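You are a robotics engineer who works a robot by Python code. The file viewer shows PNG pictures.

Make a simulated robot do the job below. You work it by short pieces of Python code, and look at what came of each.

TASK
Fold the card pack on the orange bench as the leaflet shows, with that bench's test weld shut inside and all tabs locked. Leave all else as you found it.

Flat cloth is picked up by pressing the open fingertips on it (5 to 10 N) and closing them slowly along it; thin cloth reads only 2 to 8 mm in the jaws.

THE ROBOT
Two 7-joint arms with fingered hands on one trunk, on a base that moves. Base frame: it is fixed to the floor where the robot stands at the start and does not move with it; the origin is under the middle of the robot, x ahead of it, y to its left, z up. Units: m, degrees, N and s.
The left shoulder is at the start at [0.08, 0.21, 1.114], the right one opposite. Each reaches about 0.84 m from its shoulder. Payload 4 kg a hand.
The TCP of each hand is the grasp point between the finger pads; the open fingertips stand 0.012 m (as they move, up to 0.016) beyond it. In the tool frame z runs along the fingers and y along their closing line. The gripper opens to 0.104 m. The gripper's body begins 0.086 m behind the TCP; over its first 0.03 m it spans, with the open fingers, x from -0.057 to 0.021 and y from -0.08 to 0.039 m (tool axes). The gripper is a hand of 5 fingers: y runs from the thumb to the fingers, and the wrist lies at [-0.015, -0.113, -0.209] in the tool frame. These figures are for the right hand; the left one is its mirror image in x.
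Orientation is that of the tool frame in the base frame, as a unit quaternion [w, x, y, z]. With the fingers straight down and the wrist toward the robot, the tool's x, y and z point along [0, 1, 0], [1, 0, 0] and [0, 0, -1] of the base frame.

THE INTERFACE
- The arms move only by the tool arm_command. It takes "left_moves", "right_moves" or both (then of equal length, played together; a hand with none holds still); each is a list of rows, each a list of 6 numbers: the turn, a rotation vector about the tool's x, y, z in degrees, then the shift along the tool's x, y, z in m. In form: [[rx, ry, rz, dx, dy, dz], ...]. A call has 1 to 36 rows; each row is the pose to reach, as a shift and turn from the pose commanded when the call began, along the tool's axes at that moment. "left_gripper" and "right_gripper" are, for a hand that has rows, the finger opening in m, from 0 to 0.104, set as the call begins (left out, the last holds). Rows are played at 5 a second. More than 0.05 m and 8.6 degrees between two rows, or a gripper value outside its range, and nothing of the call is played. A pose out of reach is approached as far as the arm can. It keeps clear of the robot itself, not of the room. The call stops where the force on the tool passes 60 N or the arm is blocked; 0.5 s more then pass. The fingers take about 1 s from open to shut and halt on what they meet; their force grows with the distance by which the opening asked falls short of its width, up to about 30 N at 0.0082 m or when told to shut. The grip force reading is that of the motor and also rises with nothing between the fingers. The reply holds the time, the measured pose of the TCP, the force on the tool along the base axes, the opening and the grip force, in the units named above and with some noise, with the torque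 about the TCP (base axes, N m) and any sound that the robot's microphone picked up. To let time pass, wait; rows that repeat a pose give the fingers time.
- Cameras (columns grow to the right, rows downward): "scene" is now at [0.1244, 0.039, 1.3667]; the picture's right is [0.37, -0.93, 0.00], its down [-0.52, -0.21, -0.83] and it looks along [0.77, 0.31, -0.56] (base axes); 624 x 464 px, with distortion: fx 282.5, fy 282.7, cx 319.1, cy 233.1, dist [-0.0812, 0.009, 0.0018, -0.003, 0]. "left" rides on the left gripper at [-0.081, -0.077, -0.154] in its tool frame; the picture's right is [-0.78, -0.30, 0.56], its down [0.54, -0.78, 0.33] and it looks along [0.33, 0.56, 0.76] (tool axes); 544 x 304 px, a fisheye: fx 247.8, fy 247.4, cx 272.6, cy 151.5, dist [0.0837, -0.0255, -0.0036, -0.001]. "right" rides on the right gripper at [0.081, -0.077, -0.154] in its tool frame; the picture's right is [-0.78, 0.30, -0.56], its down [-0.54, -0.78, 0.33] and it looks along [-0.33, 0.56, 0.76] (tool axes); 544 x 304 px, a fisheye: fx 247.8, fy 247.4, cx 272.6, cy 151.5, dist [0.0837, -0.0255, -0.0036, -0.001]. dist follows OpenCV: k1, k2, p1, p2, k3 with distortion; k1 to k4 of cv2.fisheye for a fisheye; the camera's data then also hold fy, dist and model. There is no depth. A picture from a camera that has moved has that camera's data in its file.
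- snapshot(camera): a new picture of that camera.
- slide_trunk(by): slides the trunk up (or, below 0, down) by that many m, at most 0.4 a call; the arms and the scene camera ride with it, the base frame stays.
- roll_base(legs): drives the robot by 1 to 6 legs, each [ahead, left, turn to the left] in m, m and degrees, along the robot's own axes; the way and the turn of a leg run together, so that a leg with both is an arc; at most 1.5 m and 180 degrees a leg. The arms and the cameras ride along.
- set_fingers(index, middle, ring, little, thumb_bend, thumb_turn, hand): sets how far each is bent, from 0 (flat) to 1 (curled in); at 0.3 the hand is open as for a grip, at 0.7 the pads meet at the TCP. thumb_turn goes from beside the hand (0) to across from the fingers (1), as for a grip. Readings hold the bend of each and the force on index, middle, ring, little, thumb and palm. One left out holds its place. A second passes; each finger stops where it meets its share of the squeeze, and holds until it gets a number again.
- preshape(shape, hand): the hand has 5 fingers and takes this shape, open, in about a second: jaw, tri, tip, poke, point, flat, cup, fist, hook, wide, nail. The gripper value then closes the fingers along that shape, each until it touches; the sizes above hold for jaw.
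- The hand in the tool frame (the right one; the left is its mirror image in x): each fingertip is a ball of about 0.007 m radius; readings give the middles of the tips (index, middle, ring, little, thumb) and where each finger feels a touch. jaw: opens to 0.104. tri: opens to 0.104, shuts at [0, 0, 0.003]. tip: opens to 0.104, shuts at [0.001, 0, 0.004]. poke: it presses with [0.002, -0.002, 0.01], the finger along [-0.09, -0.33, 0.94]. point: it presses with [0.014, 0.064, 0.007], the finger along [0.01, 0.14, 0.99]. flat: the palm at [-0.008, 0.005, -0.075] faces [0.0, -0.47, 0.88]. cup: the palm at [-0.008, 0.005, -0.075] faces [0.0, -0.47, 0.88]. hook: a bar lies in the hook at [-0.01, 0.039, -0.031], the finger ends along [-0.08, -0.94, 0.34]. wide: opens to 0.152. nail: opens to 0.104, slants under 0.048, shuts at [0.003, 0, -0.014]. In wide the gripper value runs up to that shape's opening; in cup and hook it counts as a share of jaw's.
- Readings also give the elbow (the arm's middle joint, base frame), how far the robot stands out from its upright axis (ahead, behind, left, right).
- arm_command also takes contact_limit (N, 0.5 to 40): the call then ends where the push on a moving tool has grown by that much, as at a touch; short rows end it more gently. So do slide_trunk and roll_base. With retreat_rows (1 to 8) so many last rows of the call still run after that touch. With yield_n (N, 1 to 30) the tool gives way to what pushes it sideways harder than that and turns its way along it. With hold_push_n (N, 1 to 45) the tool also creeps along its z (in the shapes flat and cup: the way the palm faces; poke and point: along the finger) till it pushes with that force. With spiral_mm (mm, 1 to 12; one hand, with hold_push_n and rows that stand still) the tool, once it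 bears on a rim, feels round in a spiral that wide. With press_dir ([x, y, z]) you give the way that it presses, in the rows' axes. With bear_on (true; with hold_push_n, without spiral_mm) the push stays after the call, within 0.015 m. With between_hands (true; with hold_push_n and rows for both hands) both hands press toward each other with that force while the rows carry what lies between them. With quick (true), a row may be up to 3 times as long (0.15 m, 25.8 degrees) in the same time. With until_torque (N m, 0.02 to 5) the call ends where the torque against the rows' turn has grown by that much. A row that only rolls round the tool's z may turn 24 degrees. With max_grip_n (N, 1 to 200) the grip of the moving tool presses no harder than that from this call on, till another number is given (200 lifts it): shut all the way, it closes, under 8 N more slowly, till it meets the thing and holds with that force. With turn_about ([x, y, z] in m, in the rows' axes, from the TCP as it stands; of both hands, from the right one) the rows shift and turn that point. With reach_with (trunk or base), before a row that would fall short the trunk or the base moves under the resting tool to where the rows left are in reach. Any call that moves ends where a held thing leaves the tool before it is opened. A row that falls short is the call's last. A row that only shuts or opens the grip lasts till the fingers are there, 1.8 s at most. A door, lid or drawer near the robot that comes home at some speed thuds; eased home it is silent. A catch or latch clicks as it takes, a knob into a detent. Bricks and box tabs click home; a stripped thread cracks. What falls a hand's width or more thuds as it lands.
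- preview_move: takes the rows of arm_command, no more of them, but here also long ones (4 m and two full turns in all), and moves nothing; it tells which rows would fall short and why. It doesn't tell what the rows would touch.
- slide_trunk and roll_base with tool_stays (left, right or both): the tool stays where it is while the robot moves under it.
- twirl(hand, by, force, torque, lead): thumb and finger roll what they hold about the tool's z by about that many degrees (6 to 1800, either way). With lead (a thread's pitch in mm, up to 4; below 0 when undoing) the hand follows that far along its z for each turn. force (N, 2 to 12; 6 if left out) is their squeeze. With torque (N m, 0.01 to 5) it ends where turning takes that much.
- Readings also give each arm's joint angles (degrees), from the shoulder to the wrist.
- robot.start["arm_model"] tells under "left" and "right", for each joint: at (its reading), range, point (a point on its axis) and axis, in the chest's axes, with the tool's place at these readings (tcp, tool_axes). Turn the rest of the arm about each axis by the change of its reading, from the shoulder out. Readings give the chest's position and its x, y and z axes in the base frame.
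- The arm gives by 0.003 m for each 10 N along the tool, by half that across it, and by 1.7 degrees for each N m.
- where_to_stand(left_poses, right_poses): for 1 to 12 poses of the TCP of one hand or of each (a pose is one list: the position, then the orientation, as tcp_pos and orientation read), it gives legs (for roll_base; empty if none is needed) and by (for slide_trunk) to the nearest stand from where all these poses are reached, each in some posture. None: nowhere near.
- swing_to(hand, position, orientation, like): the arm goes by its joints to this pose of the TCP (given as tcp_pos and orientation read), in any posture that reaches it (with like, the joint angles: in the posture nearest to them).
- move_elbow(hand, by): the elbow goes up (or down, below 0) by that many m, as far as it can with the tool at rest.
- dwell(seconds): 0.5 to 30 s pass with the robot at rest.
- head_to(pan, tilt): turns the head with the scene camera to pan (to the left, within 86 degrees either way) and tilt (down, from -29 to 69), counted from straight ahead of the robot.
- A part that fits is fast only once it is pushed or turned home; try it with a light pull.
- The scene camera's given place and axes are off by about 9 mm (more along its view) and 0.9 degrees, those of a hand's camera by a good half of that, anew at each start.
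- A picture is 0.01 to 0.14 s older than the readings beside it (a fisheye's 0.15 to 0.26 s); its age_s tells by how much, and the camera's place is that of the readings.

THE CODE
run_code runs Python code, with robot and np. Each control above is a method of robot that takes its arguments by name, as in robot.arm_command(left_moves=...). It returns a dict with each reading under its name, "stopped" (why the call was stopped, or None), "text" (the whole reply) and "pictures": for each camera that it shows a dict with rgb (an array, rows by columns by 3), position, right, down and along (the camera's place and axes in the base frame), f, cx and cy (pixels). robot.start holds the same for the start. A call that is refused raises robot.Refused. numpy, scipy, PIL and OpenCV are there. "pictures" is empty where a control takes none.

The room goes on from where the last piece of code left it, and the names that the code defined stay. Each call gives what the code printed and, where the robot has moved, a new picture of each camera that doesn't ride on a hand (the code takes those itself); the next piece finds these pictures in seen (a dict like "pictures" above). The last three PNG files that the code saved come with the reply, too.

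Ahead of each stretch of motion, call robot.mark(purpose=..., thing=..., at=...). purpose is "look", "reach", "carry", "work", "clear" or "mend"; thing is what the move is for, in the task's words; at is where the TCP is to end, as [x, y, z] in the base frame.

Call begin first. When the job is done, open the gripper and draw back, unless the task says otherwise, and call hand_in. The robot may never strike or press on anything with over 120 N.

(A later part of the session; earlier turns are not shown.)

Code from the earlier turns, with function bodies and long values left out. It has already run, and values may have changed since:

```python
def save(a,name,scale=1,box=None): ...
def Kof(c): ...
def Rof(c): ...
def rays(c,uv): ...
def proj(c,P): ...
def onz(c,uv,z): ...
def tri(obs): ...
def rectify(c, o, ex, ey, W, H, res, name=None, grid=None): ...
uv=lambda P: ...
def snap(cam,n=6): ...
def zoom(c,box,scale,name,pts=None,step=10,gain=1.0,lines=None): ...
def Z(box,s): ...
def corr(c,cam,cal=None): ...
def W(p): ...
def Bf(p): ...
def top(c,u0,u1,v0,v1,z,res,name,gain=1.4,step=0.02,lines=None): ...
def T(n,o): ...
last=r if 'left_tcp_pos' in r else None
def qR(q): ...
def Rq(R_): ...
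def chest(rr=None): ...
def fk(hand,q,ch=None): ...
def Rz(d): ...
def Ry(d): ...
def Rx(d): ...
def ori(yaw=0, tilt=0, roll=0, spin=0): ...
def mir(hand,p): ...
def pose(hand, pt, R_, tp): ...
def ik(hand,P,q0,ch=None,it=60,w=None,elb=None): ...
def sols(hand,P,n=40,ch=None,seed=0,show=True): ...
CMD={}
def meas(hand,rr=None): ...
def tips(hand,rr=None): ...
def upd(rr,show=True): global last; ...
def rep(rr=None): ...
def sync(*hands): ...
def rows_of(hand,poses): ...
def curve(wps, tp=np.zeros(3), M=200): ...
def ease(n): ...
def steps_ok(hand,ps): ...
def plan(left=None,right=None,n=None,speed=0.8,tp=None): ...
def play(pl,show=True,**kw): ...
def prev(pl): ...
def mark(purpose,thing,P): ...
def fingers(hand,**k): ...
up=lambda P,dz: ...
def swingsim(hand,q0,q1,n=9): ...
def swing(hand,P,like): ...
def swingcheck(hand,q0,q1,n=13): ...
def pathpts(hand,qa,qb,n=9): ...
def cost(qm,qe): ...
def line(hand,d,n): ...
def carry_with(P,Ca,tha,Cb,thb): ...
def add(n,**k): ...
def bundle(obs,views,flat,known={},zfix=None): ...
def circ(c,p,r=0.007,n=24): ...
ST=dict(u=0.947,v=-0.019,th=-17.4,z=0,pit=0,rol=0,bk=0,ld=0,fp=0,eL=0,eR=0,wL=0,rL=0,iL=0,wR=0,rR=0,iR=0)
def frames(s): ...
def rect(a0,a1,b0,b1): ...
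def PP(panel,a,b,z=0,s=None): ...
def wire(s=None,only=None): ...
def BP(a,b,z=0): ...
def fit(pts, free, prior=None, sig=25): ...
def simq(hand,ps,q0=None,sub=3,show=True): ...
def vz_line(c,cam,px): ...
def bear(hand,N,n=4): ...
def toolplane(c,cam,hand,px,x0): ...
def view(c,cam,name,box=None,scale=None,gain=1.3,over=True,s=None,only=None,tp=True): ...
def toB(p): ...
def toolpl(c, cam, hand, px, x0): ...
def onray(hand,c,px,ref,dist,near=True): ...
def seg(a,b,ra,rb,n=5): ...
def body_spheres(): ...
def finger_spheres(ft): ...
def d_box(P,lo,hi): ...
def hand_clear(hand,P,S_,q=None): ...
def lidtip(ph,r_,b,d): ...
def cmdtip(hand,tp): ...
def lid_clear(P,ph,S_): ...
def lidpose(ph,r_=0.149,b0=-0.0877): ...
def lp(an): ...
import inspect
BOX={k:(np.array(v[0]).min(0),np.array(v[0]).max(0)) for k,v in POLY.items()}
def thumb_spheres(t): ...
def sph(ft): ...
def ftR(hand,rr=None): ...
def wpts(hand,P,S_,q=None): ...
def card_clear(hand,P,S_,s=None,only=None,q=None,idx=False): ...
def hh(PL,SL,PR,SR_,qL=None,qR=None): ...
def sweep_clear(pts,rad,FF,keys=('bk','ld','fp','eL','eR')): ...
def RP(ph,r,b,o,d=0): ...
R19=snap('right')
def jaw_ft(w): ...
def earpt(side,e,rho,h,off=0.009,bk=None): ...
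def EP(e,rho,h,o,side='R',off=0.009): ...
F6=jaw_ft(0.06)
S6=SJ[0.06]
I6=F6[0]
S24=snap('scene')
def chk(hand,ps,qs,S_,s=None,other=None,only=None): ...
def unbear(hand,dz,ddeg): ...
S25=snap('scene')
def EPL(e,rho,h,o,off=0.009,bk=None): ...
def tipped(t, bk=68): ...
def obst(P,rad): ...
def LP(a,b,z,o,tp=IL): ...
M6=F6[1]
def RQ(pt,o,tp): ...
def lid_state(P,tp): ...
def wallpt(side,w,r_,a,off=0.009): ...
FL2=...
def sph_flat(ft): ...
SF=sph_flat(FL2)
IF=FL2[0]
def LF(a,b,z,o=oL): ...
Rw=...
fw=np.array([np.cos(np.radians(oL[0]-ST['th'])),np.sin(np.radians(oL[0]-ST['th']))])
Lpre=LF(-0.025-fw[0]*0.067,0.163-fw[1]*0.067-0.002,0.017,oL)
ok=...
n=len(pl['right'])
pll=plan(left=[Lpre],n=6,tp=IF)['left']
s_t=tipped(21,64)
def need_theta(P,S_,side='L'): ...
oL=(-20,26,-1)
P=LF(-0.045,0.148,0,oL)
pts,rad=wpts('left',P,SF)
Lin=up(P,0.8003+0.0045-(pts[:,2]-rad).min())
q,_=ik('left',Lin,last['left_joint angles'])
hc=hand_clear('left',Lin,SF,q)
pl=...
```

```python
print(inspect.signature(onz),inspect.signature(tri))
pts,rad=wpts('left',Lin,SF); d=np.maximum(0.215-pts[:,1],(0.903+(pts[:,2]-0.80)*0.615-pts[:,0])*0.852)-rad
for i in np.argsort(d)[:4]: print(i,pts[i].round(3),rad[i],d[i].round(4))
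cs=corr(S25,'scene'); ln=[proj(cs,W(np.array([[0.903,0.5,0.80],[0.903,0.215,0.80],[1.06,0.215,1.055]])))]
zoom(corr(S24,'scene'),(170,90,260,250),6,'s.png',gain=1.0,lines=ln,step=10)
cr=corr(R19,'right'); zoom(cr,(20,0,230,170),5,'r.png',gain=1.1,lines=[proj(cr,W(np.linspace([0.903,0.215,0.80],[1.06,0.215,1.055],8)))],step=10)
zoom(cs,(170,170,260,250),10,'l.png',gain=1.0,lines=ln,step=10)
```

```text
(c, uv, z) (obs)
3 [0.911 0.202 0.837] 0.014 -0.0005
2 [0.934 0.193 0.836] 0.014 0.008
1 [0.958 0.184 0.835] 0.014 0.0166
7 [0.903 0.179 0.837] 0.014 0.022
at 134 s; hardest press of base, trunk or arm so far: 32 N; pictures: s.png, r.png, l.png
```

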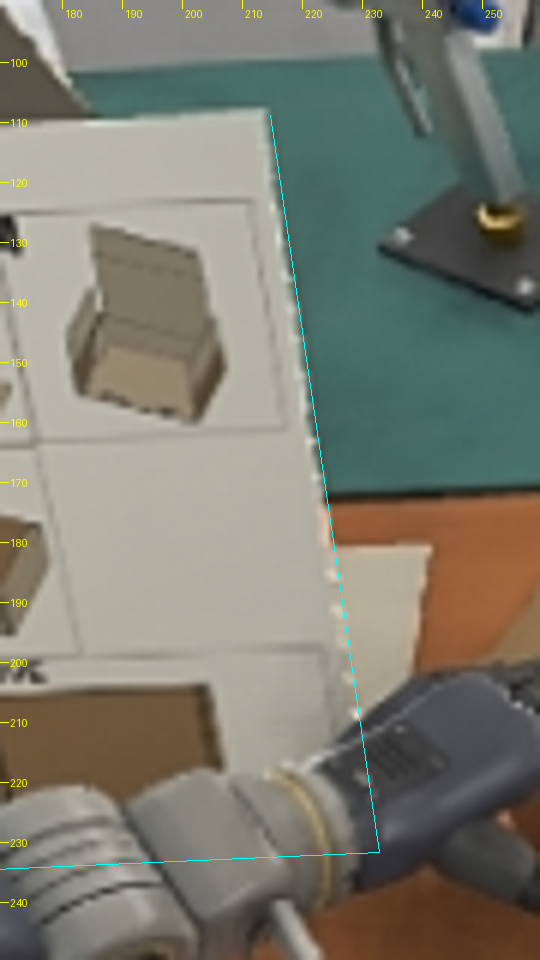

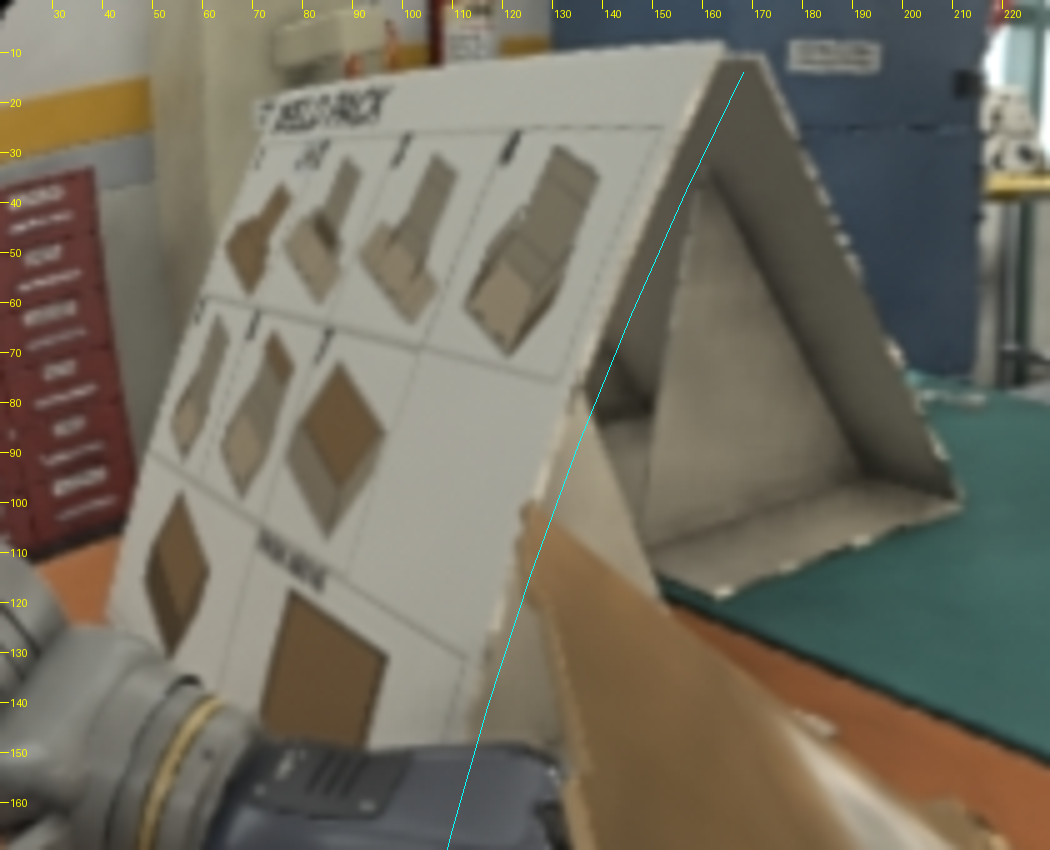

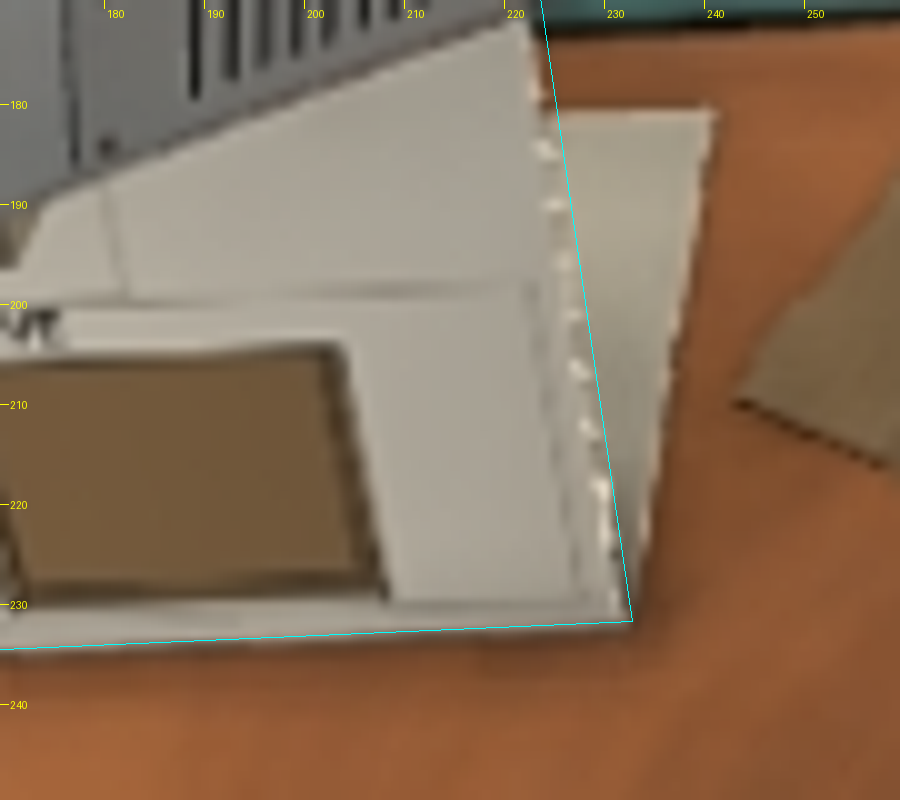

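```python
oL=(-18.5,26,-1)
P=LF(-0.044,0.148,0,oL); pts,rad=wpts('left',P,SF); Lin=up(P,0.8003+0.005-(pts[:,2]-rad).min()); q,_=ik('left',Lin,last['left_joint angles']); hc=hand_clear('left',Lin,SF,q)
print(hc,need_theta(Lin,SF))
pl=plan(left=[Lin],n=4,tp=IF); mark('mend','left side wall of the card pack: flat fingers under the wing',Lin); play(pl)
print([toB(t).round(4).tolist() for t in tips('left')])
S34=snap('scene'); zs=view(S34,'scene','s.png',s={**ST,**s_t})
PRh=RQ(BP(-0.022,0.04,0.009),(28,2,0),I6); print('thumb',toB(PRh[0]+PRh[1]@F6[4]),card_clear('right',PRh,S6,dict(wL=105,bk=80,eL=92)))
```

```text
{'bench': 0.005, 'slab': 0.3025, 'helm': 0.4251, 'leaf': 0.0035, 'weld': 0.0125} (44, 28)
t 135.0 stopped: None
  > left joints allow a turn about the tool's z of: [310.0, -180.0]
  > hardest press of base, trunk or arm so far: 32 N
  > stops so far: 1
left [0.968  0.1273 0.7516] err [-0.2 -2.4 -1.3] 0.2deg F [-0.1  0.7 -0.1] ff [0.0, 0.0, 0.0, 0.0, 0.0, 0.0] q [48, 31, -83, 74, 8, -18, 28] elb [0.53 0.36 0.93]
right [ 1.043  -0.1151  0.9045] err [ 0.7  0.3 -0.4] 0.2deg F [-0.8  0.3  0.2] ff [0.1, 0.1, 0.0, 0.1, 0.0, 0.0] q [33, 69, -102, 81, -6, -54, 94] elb [ 0.67 -0.36  1.08]
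[[-0.0422, 0.1452, 0.0145], [-0.0425, 0.1705, 0.0125], [-0.0616, 0.1858, 0.0123], [-0.0935, 0.195, 0.0113], [-0.0725, 0.0996, 0.0164]]
thumb [-0.039  -0.0333  0.0076] {'base': -0.0004, 'bk': 0.0405, 'ld': 0.0366, 'fp': 0.0674, 'eL': 0.0315, 'wL': 0.023, 'rL': 0.0227, 'iL': 0.0229, 'eR': 0.0782, 'wR': 0.0558, 'rR': 0.1064, 'iR': 0.1132}
at 135 s; hardest press of base, trunk or arm so far: 32 N; pictures: scene, s.png
```

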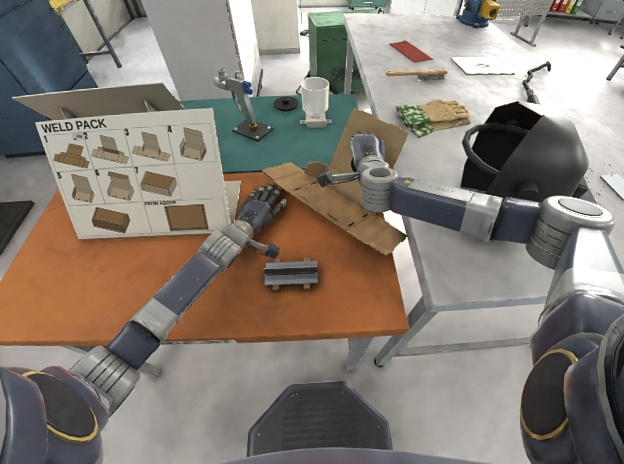

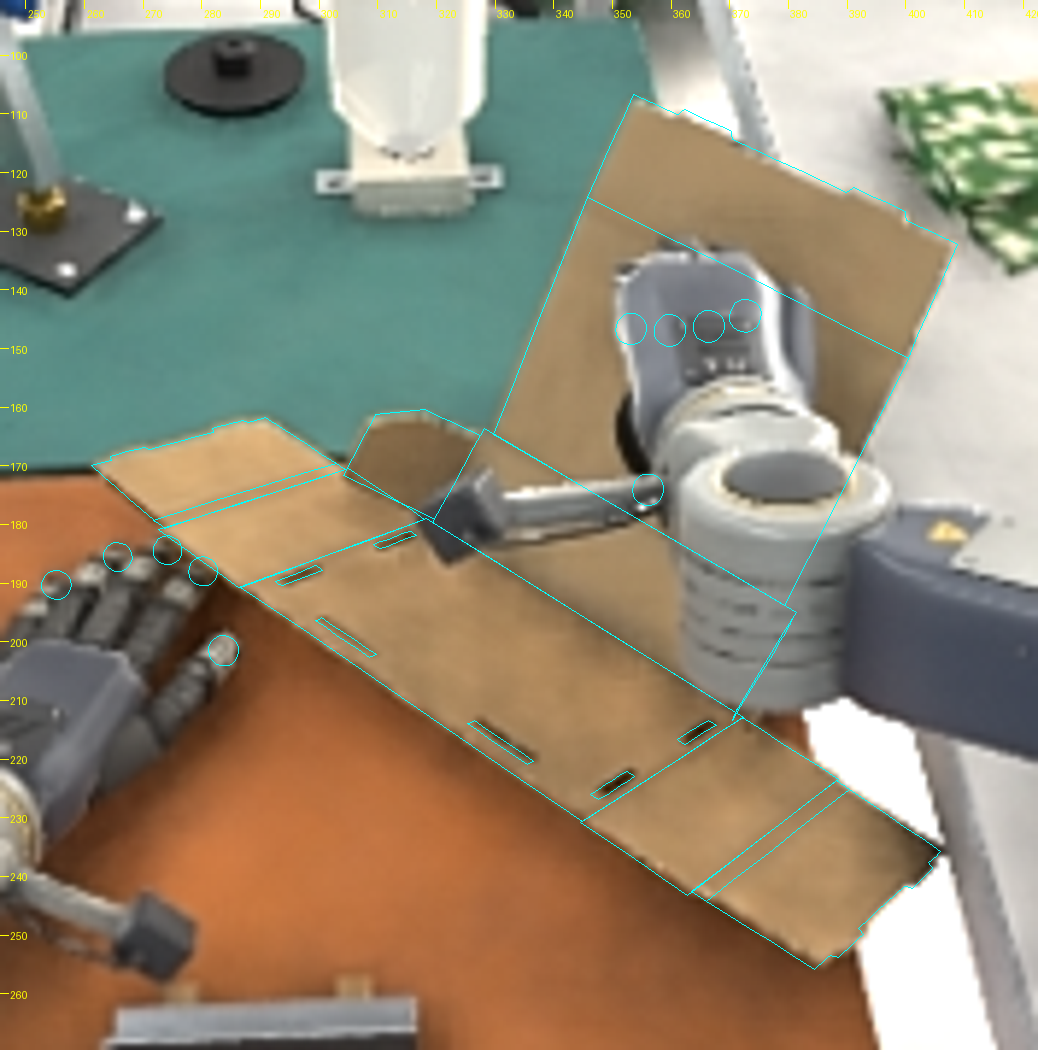

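```python
sync('right')
Rw=[RQ(BP(0.07,0.024,0.12),(4,26,0),I6),RQ(BP(0.0,0.036,0.08),(21,9,0),I6),up(PRh,0.04),up(PRh,0.016)]
pl=plan(right=Rw,speed=0.5,tp=I6); qs=simq('right',pl['right'],show=False)
print([hh(meas('left'),SF,P,S6,last['left_joint angles'],q) for P,q in zip(pl['right'],qs)][-3:],qs[-1].round())
mark('work','card pack: press the base down while the left wing rests on the left fingers',PRh)
play(pl)
S35=snap('scene'); L35=snap('left'); R35=snap('right'); s_={**ST,**tipped(8,68)}
zs=view(S35,'scene','s.png',s=s_); zl=view(L35,'left','l.png',box=(160,0,440,180),s=s_); zr=view(R35,'right','r.png',box=(100,0,400,304),s=s_)
```

```text
[0.0671, 0.0613, 0.0591] [  23.   82. -111.   77.   57.  -36.   47.]
t 138.0 stopped: None
  > left_touch: [[-0.0137, 0.0826, -0.0495], -, -, -, -]
  > right_touch: [[0.0093, 0.039, 0.0114], -, -, -, [0.0037, -0.0427, 0.0123]]
  > right joints allow a turn about the tool's z of: [130.0, -10.0]
  > hardest press of base, trunk or arm so far: 32 N
  > stops so far: 1
left [0.9677 0.1276 0.7512] err [-0.5 -2.1 -1.7] 0.2deg F [-0.1  0.1 -0.4] ff [0.9, 0.0, 0.0, 0.0, 0.0, 0.0] q [49, 31, -83, 74, 8, -19, 28] elb [0.52 0.36 0.93]
right [ 0.9484 -0.0186  0.8312] err [0.4 0.7 1.2] 0.1deg F [-0.  -0.4  1.3] ff [0.8, 0.1, 0.1, 0.1, 0.4, 0.1] q [24, 82, -111, 77, 56, -36, 48] elb [ 0.71 -0.33  1.15]
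at 138 s; hardest press of base, trunk or arm so far: 32 N; pictures: scene, s.png, l.png, r.png
```

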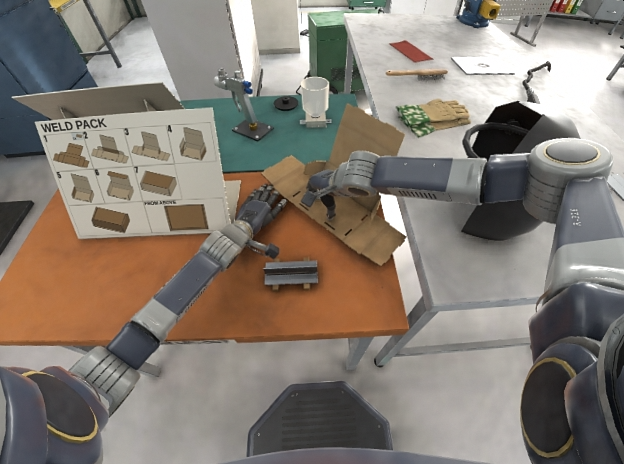

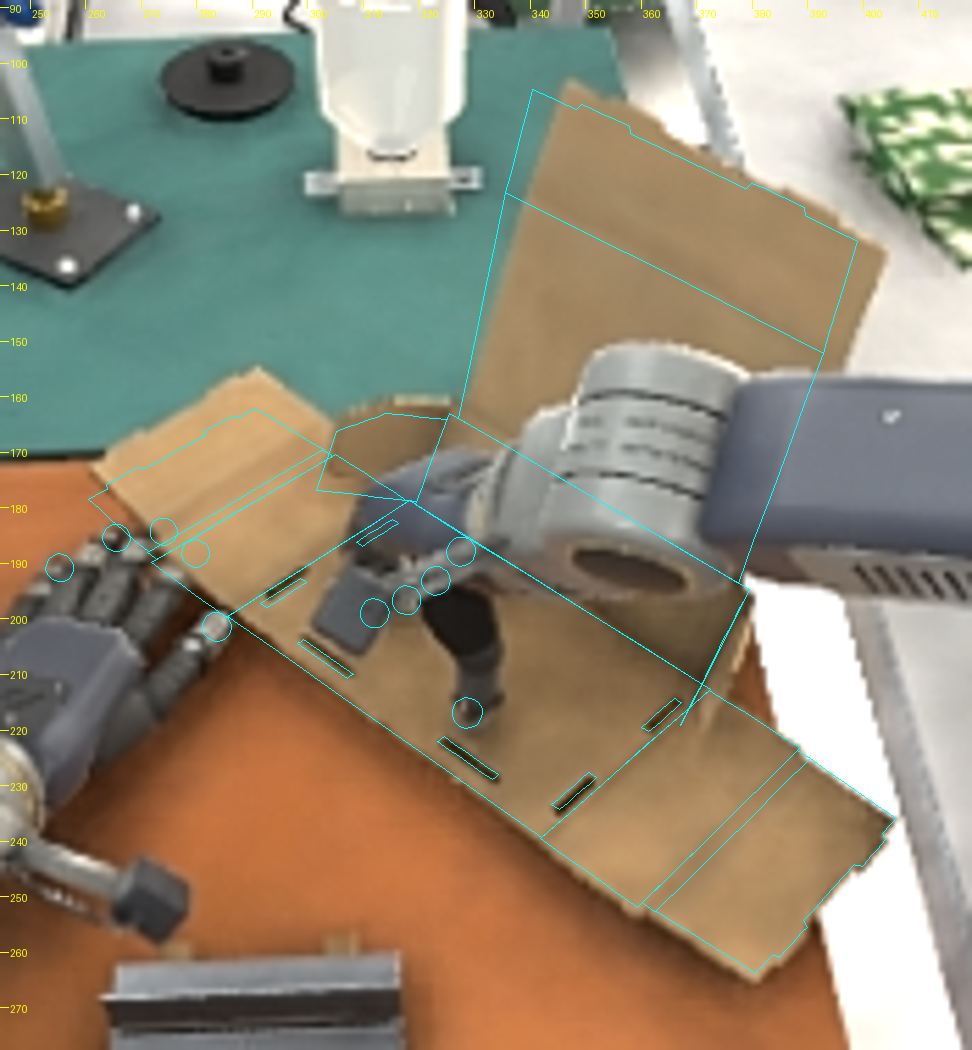

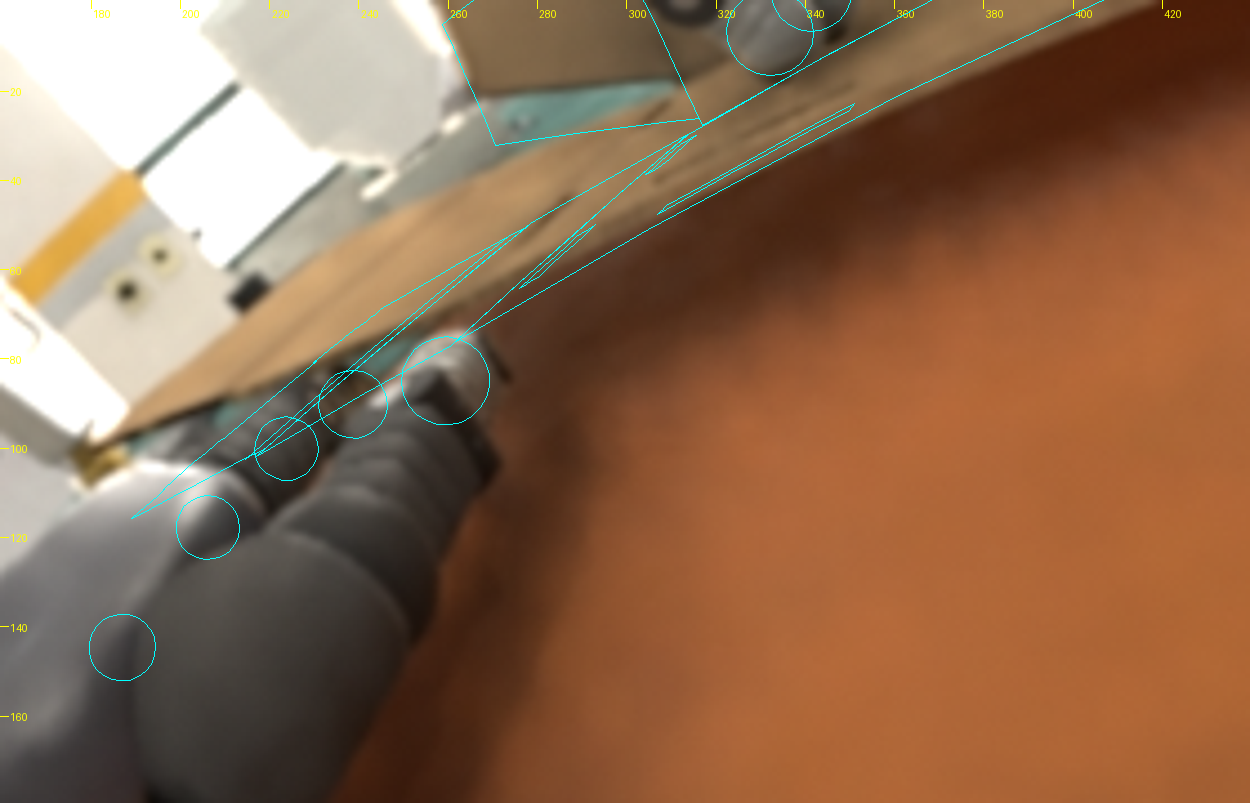

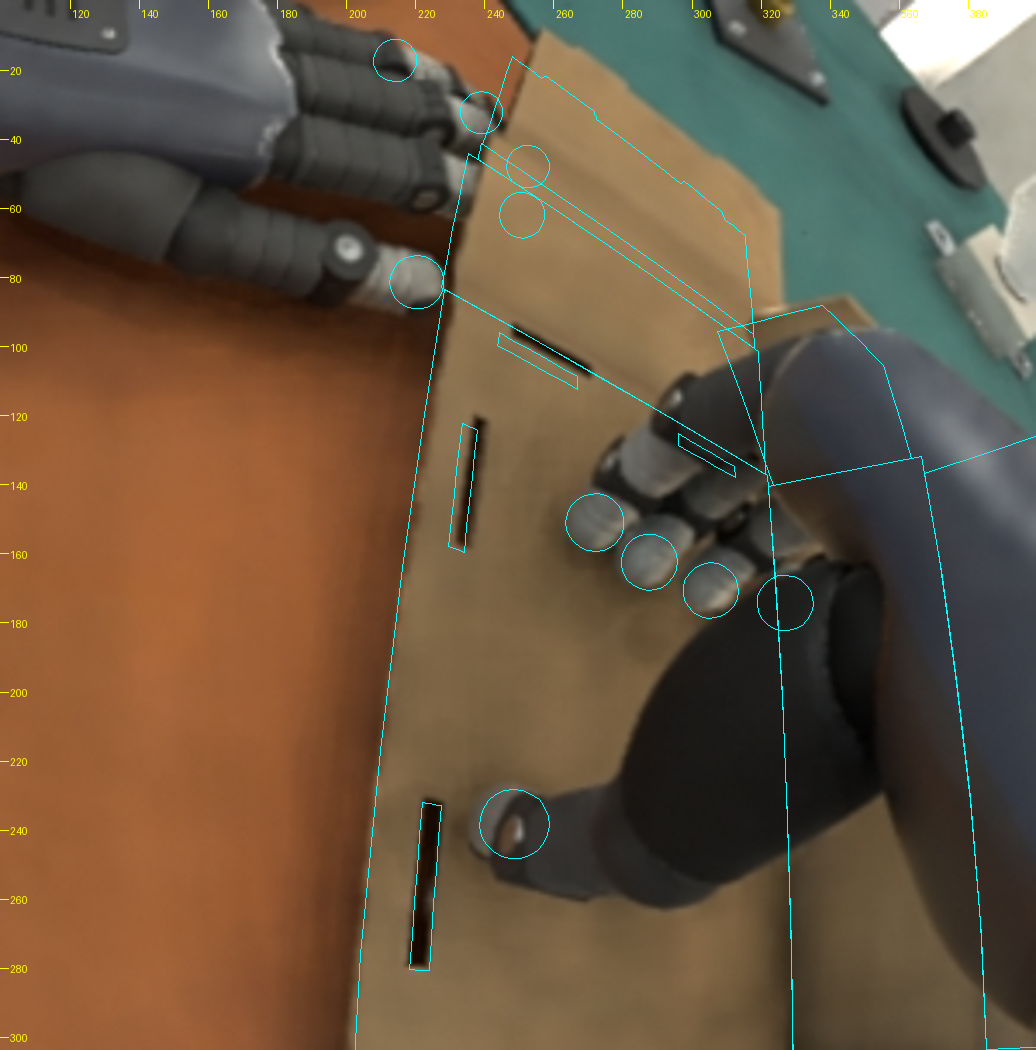

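```python
play({'right':plan(right=[up(CMD['right'],-0.012)],n=4)['right']})
bear('right',16,n=3)
S36=snap('scene'); L36=snap('left'); R36=snap('right'); s_={**ST,'wL':42}
print([toB(t).round(4).tolist() for t in tips('right')])
zs=view(S36,'scene','s.png',s=s_); zl=view(L36,'left','l.png',box=(160,0,440,180),s=s_); zr=view(R36,'right','r.png',box=(100,0,400,304),s=s_)
```

```text
t 139.1 stopped: None
  > left_touch: [[-0.0158, 0.0811, -0.0462], -, -, -, -]
  > right_touch: [[0.0106, 0.0405, 0.0124], -, -, -, -]
  > right joints allow a turn about the tool's z of: [120.0, -10.0]
  > hardest press of base, trunk or arm so far: 32 N
  > stops so far: 1
left [0.9672 0.1297 0.7504] err [-1.   0.  -2.5] 0.4deg F [-0.5  1.9 -3. ] ff [3.6, 0.1, 0.0, 0.0, 0.1, 0.1] q [48, 31, -83, 74, 8, -18, 28] elb [0.53 0.35 0.93]
right [ 0.9483 -0.0177  0.8219] err [0.3 1.6 3.9] 0.6deg F [ 0.3 -1.7  5.5] ff [5.4, 0.1, 0.1, 0.0, 0.1, 0.1] q [23, 81, -112, 76, 54, -35, 49] elb [ 0.71 -0.33  1.14]
t 140.2 stopped: None
  > left_mean force: [-0.67, 1.42, -3.91]
  > left_touch: [[-0.0176, 0.0828, -0.044], -, -, -, -]
  > right_mean force: [1.1, -0.84, 9.43]
  > right_touch: [-, [-0.0066, 0.0365, 0.0118], -, -, [0.0027, -0.042, 0.0104]]
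  > right joints allow a turn about the tool's z of: [120.0, -10.0]
  > hardest press of base, trunk or arm so far: 32 N
  > stops so far: 1
left [0.9668 0.1277 0.7507] err [-1.4 -1.9 -2.2] 0.5deg F [-0.3  2.1 -3.9] ff [3.4, 0.0, 0.0, 0.0, 0.0, 0.1] q [48, 31, -83, 74, 8, -18, 28] elb [0.53 0.35 0.93]
right [ 0.9493 -0.0171  0.8157] err [ 1.   0.6 -6.2] 0.9deg F [ 1.5 -1.3 11.8] ff [0.0, 0.5, 0.0, 0.0, 10.8, 0.1] q [23, 80, -112, 75, 56, -34, 47] elb [ 0.71 -0.33  1.14]
[[-0.0228, 0.043, 0.0105], [-0.0061, 0.0371, 0.0106], [0.0104, 0.0324, 0.0147], [0.0241, 0.0285, 0.0271], [-0.0384, -0.0313, 0.009]]
at 140 s; hardest press of base, trunk or arm so far: 32 N; pictures: scene, s.png, l.png, r.png
```

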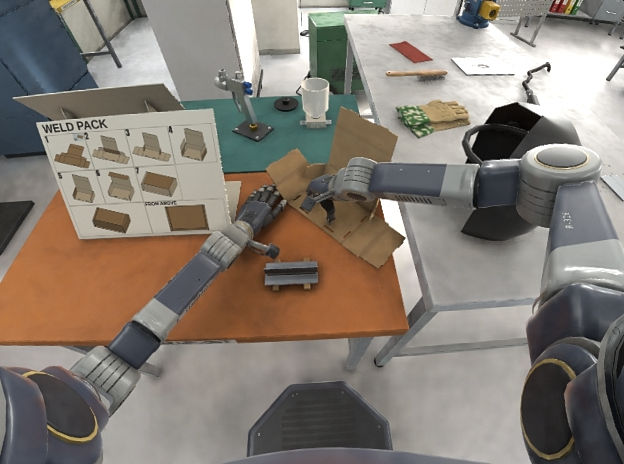

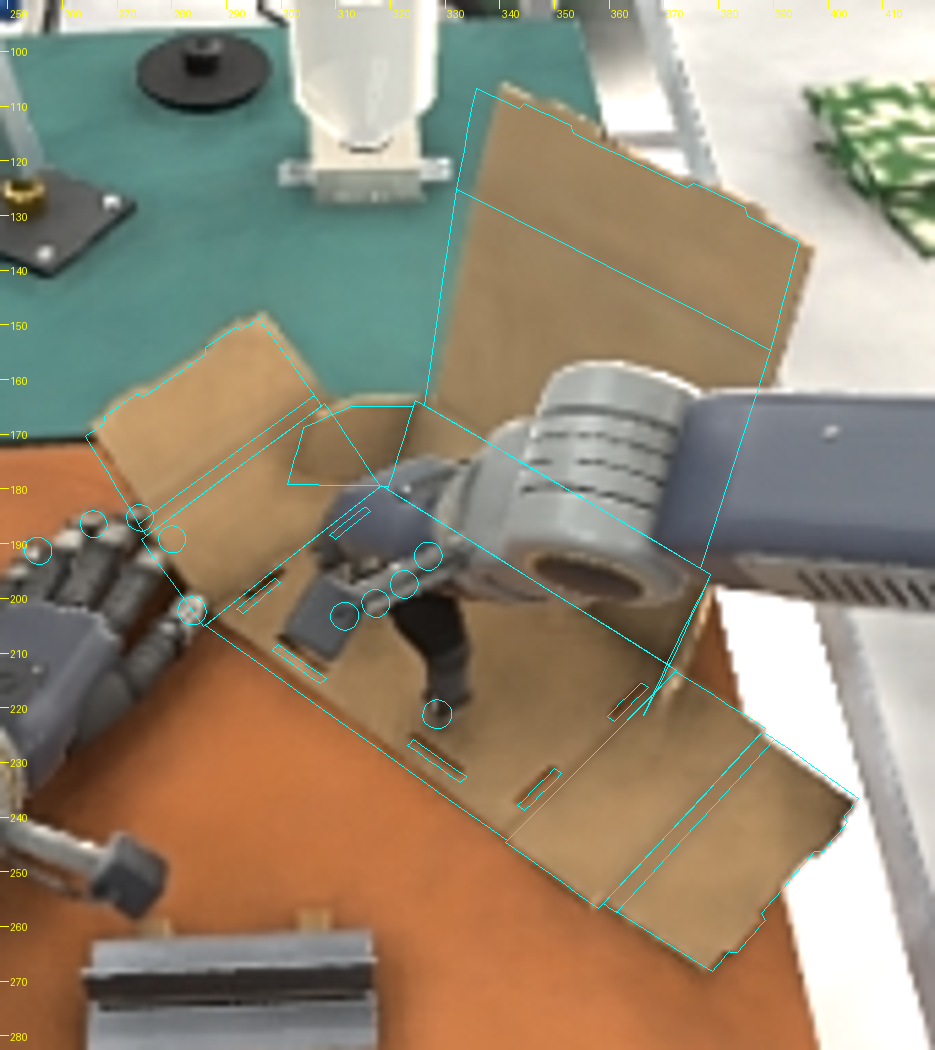

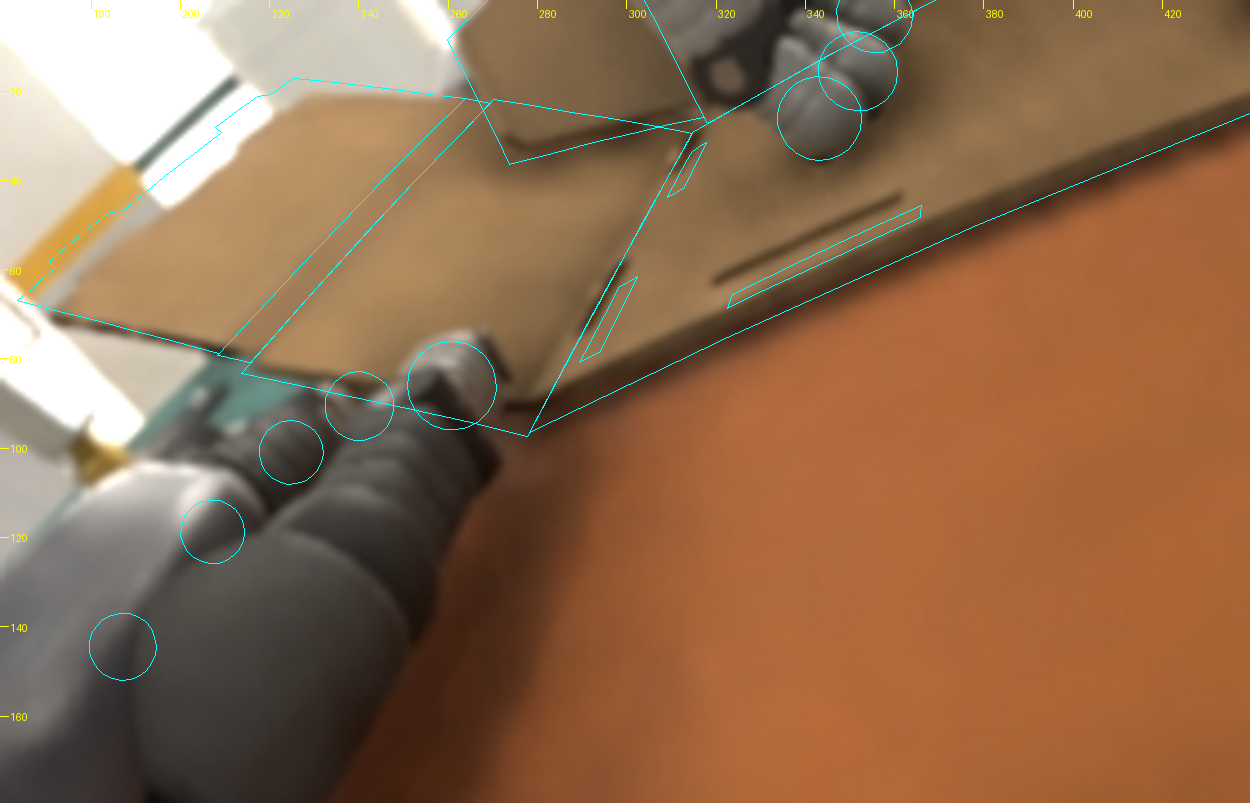

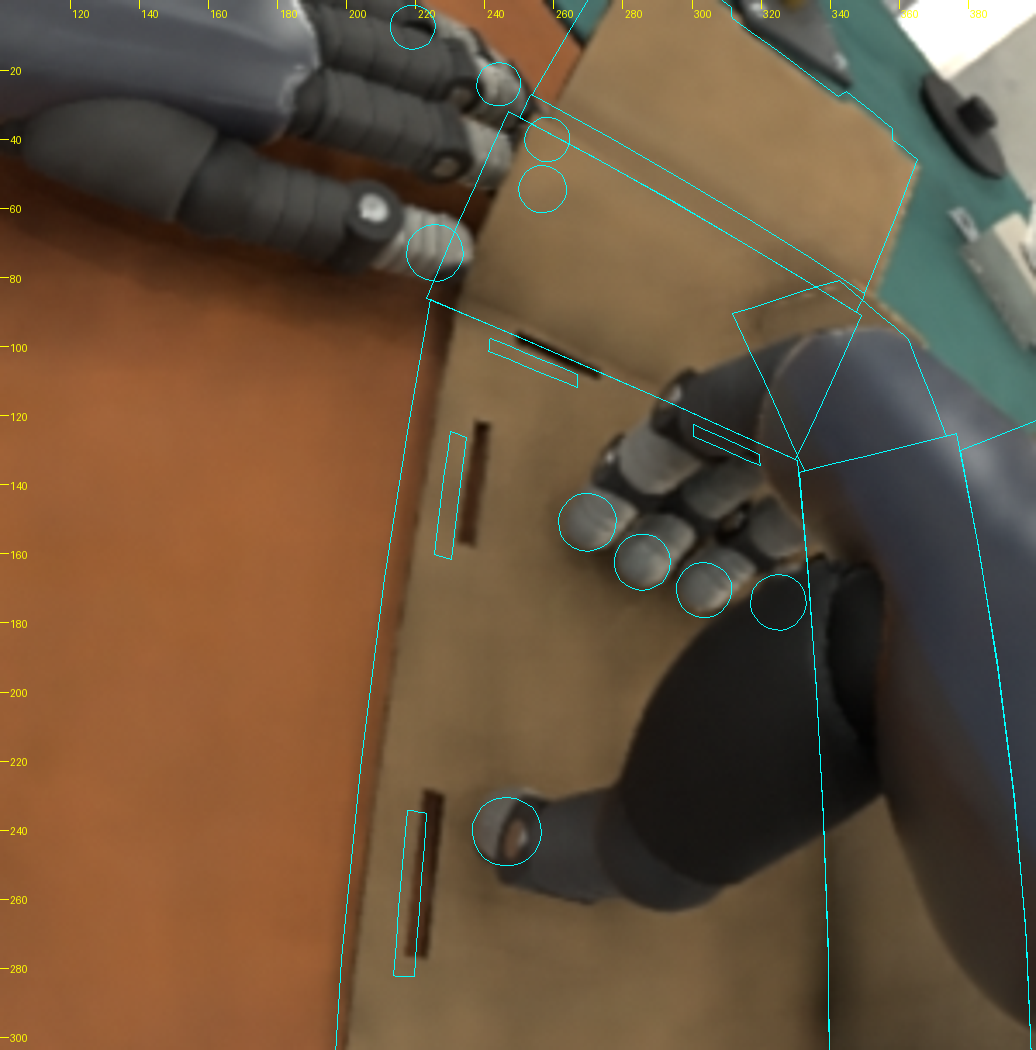

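```python
ST.update(u=0.967,v=-0.042,wL=42,rL=3,bk=62)
def need_theta(P,S_,side='L',lo=10,hi=136,s0={}):
    hand='left' if side=='L' else 'right'; pts,rad=wpts(hand,P,S_); best=None
    for th_ in np.arange(hi,lo,-1.5):
        F=frames({**ST,**s0,'w'+side:th_}); ds=[(d_box((pts-F[k][0])@F[k][1],[*BOX[k][0],-0.002],[*BOX[k][1],0])-rad) for k in('w'+side,'r'+side,'i'+side)]; d=np.min(ds,0)
        if d.min()<0: i=int(d.argmin()); return float(th_),i,toB(pts[i]).round(3).tolist()
sync('left')
Lw=[LF(-0.04,0.148,0.035,(-24,24,0)),LF(-0.038,0.135,0.06,(-33,22,0)),LF(-0.036,0.115,0.074,(-42,20,0)),LF(-0.036,0.098,0.078,(-48,19,0))]
pl=plan(left=Lw,n=10,tp=IF); qs=simq('left',pl['left'],show=False); PRm=meas('right'); qRm=last['right_joint angles']
print(need_theta(CMD['left'],SF))
for P,q in zip(pl['left'],qs):
    hc=hand_clear('left',P,SF,q); print(need_theta(P,SF),hc['leaf'],hc['weld'],hh(P,SF,PRm,S6,q,qRm),q.round())
for w in(95,100,105,110): print(w,card_clear('right',PRm,S6,dict(wL=w,rL=8),('wL','iL')))
```

```text
(125.5, 55, [-0.073, 0.096, 0.017])
(109.0, 55, [-0.072, 0.099, 0.026]) 0.0016 0.0203 0.0542 [ 48.  36. -86.  74.  13. -18.  28.]
(100.0, 55, [-0.072, 0.101, 0.039]) 0.0014 0.0356 0.0529 [ 48.  43. -91.  75.  21. -18.  27.]
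(97.0, 55, [-0.073, 0.1, 0.05]) 0.0032 0.0482 0.0525 [ 48.  51. -97.  75.  29. -17.  26.]
(67.0, 28, [-0.064, 0.135, 0.063]) 0.004 0.0603 0.0527 [  47.   58. -102.   76.   37.  -14.   26.]
(71.5, 28, [-0.063, 0.13, 0.071]) 0.0044 0.0715 0.0532 [  46.   65. -108.   75.   45.   -9.   26.]
(76.0, 28, [-0.063, 0.125, 0.077]) 0.0059 0.0817 0.0525 [  43.   73. -116.   75.   53.   -4.   26.]
(82.0, 28, [-0.062, 0.118, 0.082]) 0.0085 0.0907 0.0494 [  39.   81. -125.   74.   59.    4.   30.]
(86.5, 28, [-0.061, 0.111, 0.086]) 0.0089 0.0978 0.046 [  34.   87. -133.   73.   62.   10.   35.]
(92.5, 30, [-0.036, 0.103, 0.077]) 0.0091 0.1023 0.0425 [  32.   90. -137.   72.   61.   15.   39.]
(95.5, 30, [-0.036, 0.098, 0.078]) 0.0091 0.1045 0.039 [  30.   91. -140.   72.   60.   17.   41.]
95 {'wL': 0.0292, 'iL': 0.0293}
100 {'wL': 0.0246, 'iL': 0.0241}
105 {'wL': 0.0199, 'iL': 0.0174}
110 {'wL': 0.0154, 'iL': 0.0077}
at 140 s; hardest press of base, trunk or arm so far: 32 N; pictures: none, as the robot has not moved
```

```python
Lw=[LF(-0.042,0.146,0.035,(-22,23,3)),LF(-0.04,0.133,0.06,(-29,19,6)),LF(-0.038,0.112,0.075,(-36,15,8)),LF(-0.038,0.09,0.079,(-42,13,9))]
pl=plan(left=Lw,n=10,tp=IF); qs=simq('left',pl['left'],show=False); out=[]
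for P,q in zip(pl['left'],qs):
    hc=hand_clear('left',P,SF,q); out.append((need_theta(P,SF)[:2],hc['leaf'],hh(P,SF,PRm,S6,q,qRm)))
print(out,qs[-1].round())
if min(o[1] for o in out)>0.002 and min(o[2] for o in out)>0.015:
    mark('work','left side wall of the card pack: fold it up',Lw[-1]); play(pl)
    print([toB(t).round(4).tolist() for t in tips('left')])
    S37=snap('scene'); L37=snap('left'); R37=snap('right'); ST.update(wL=98,eL=95,rL=5)
    zs=view(S37,'scene','s.png'); zl=view(L37,'left','l.png',box=(140,0,440,200)); zr=view(R37,'right','r.png',box=(100,0,400,304))
```

```text
[((113.5, 55), 0.0035, 0.0539), ((104.5, 55), 0.0082, 0.0517), ((103.0, 55), 0.0112, 0.05), ((101.5, 55), 0.0122, 0.049), ((74.5, 28), 0.0145, 0.0485), ((80.5, 28), 0.018, 0.0468), ((86.5, 28), 0.0229, 0.0415), ((92.5, 28), 0.0282, 0.037), ((97.0, 28), 0.033, 0.0343), ((101.5, 30), 0.0361, 0.0325)] [  44.   70. -103.   84.   52.  -27.   11.]
t 142.8 stopped: None
  > left_touch: [[-0.017, 0.0869, -0.0357], -, -, -, -]
  > right_touch: [-, -, -, -, [0.004, -0.0428, 0.0104]]
  > left joints allow a turn about the tool's z of: [0.0, -200.0]
  > hardest press of base, trunk or arm so far: 32 N
  > stops so far: 1
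left [0.9482 0.1232 0.8384] err [-0.3  1.4 -0.1] 0.6deg F [ 0.6  1.9 -0.4] ff [1.9, 0.1, 0.1, 0.0, 0.0, 0.0] q [45, 68, -102, 85, 51, -28, 11] elb [0.63 0.44 1.08]
right [ 0.9494 -0.0184  0.8141] err [ 0.1 -1.3 -1.6] 0.2deg F [ 2.5 -2.4 15.2] ff [0.0, 0.0, 0.1, 0.0, 14.8, 0.1] q [23, 80, -112, 75, 56, -35, 46] elb [ 0.71 -0.33  1.14]
[[-0.0401, 0.0905, 0.0795], [-0.03, 0.1138, 0.0794], [-0.0412, 0.1346, 0.0855], [-0.068, 0.1545, 0.0925], [-0.083, 0.0583, 0.0867]]
at 143 s; hardest press of base, trunk or arm so far: 32 N; pictures: scene, s.png, l.png, r.png
```

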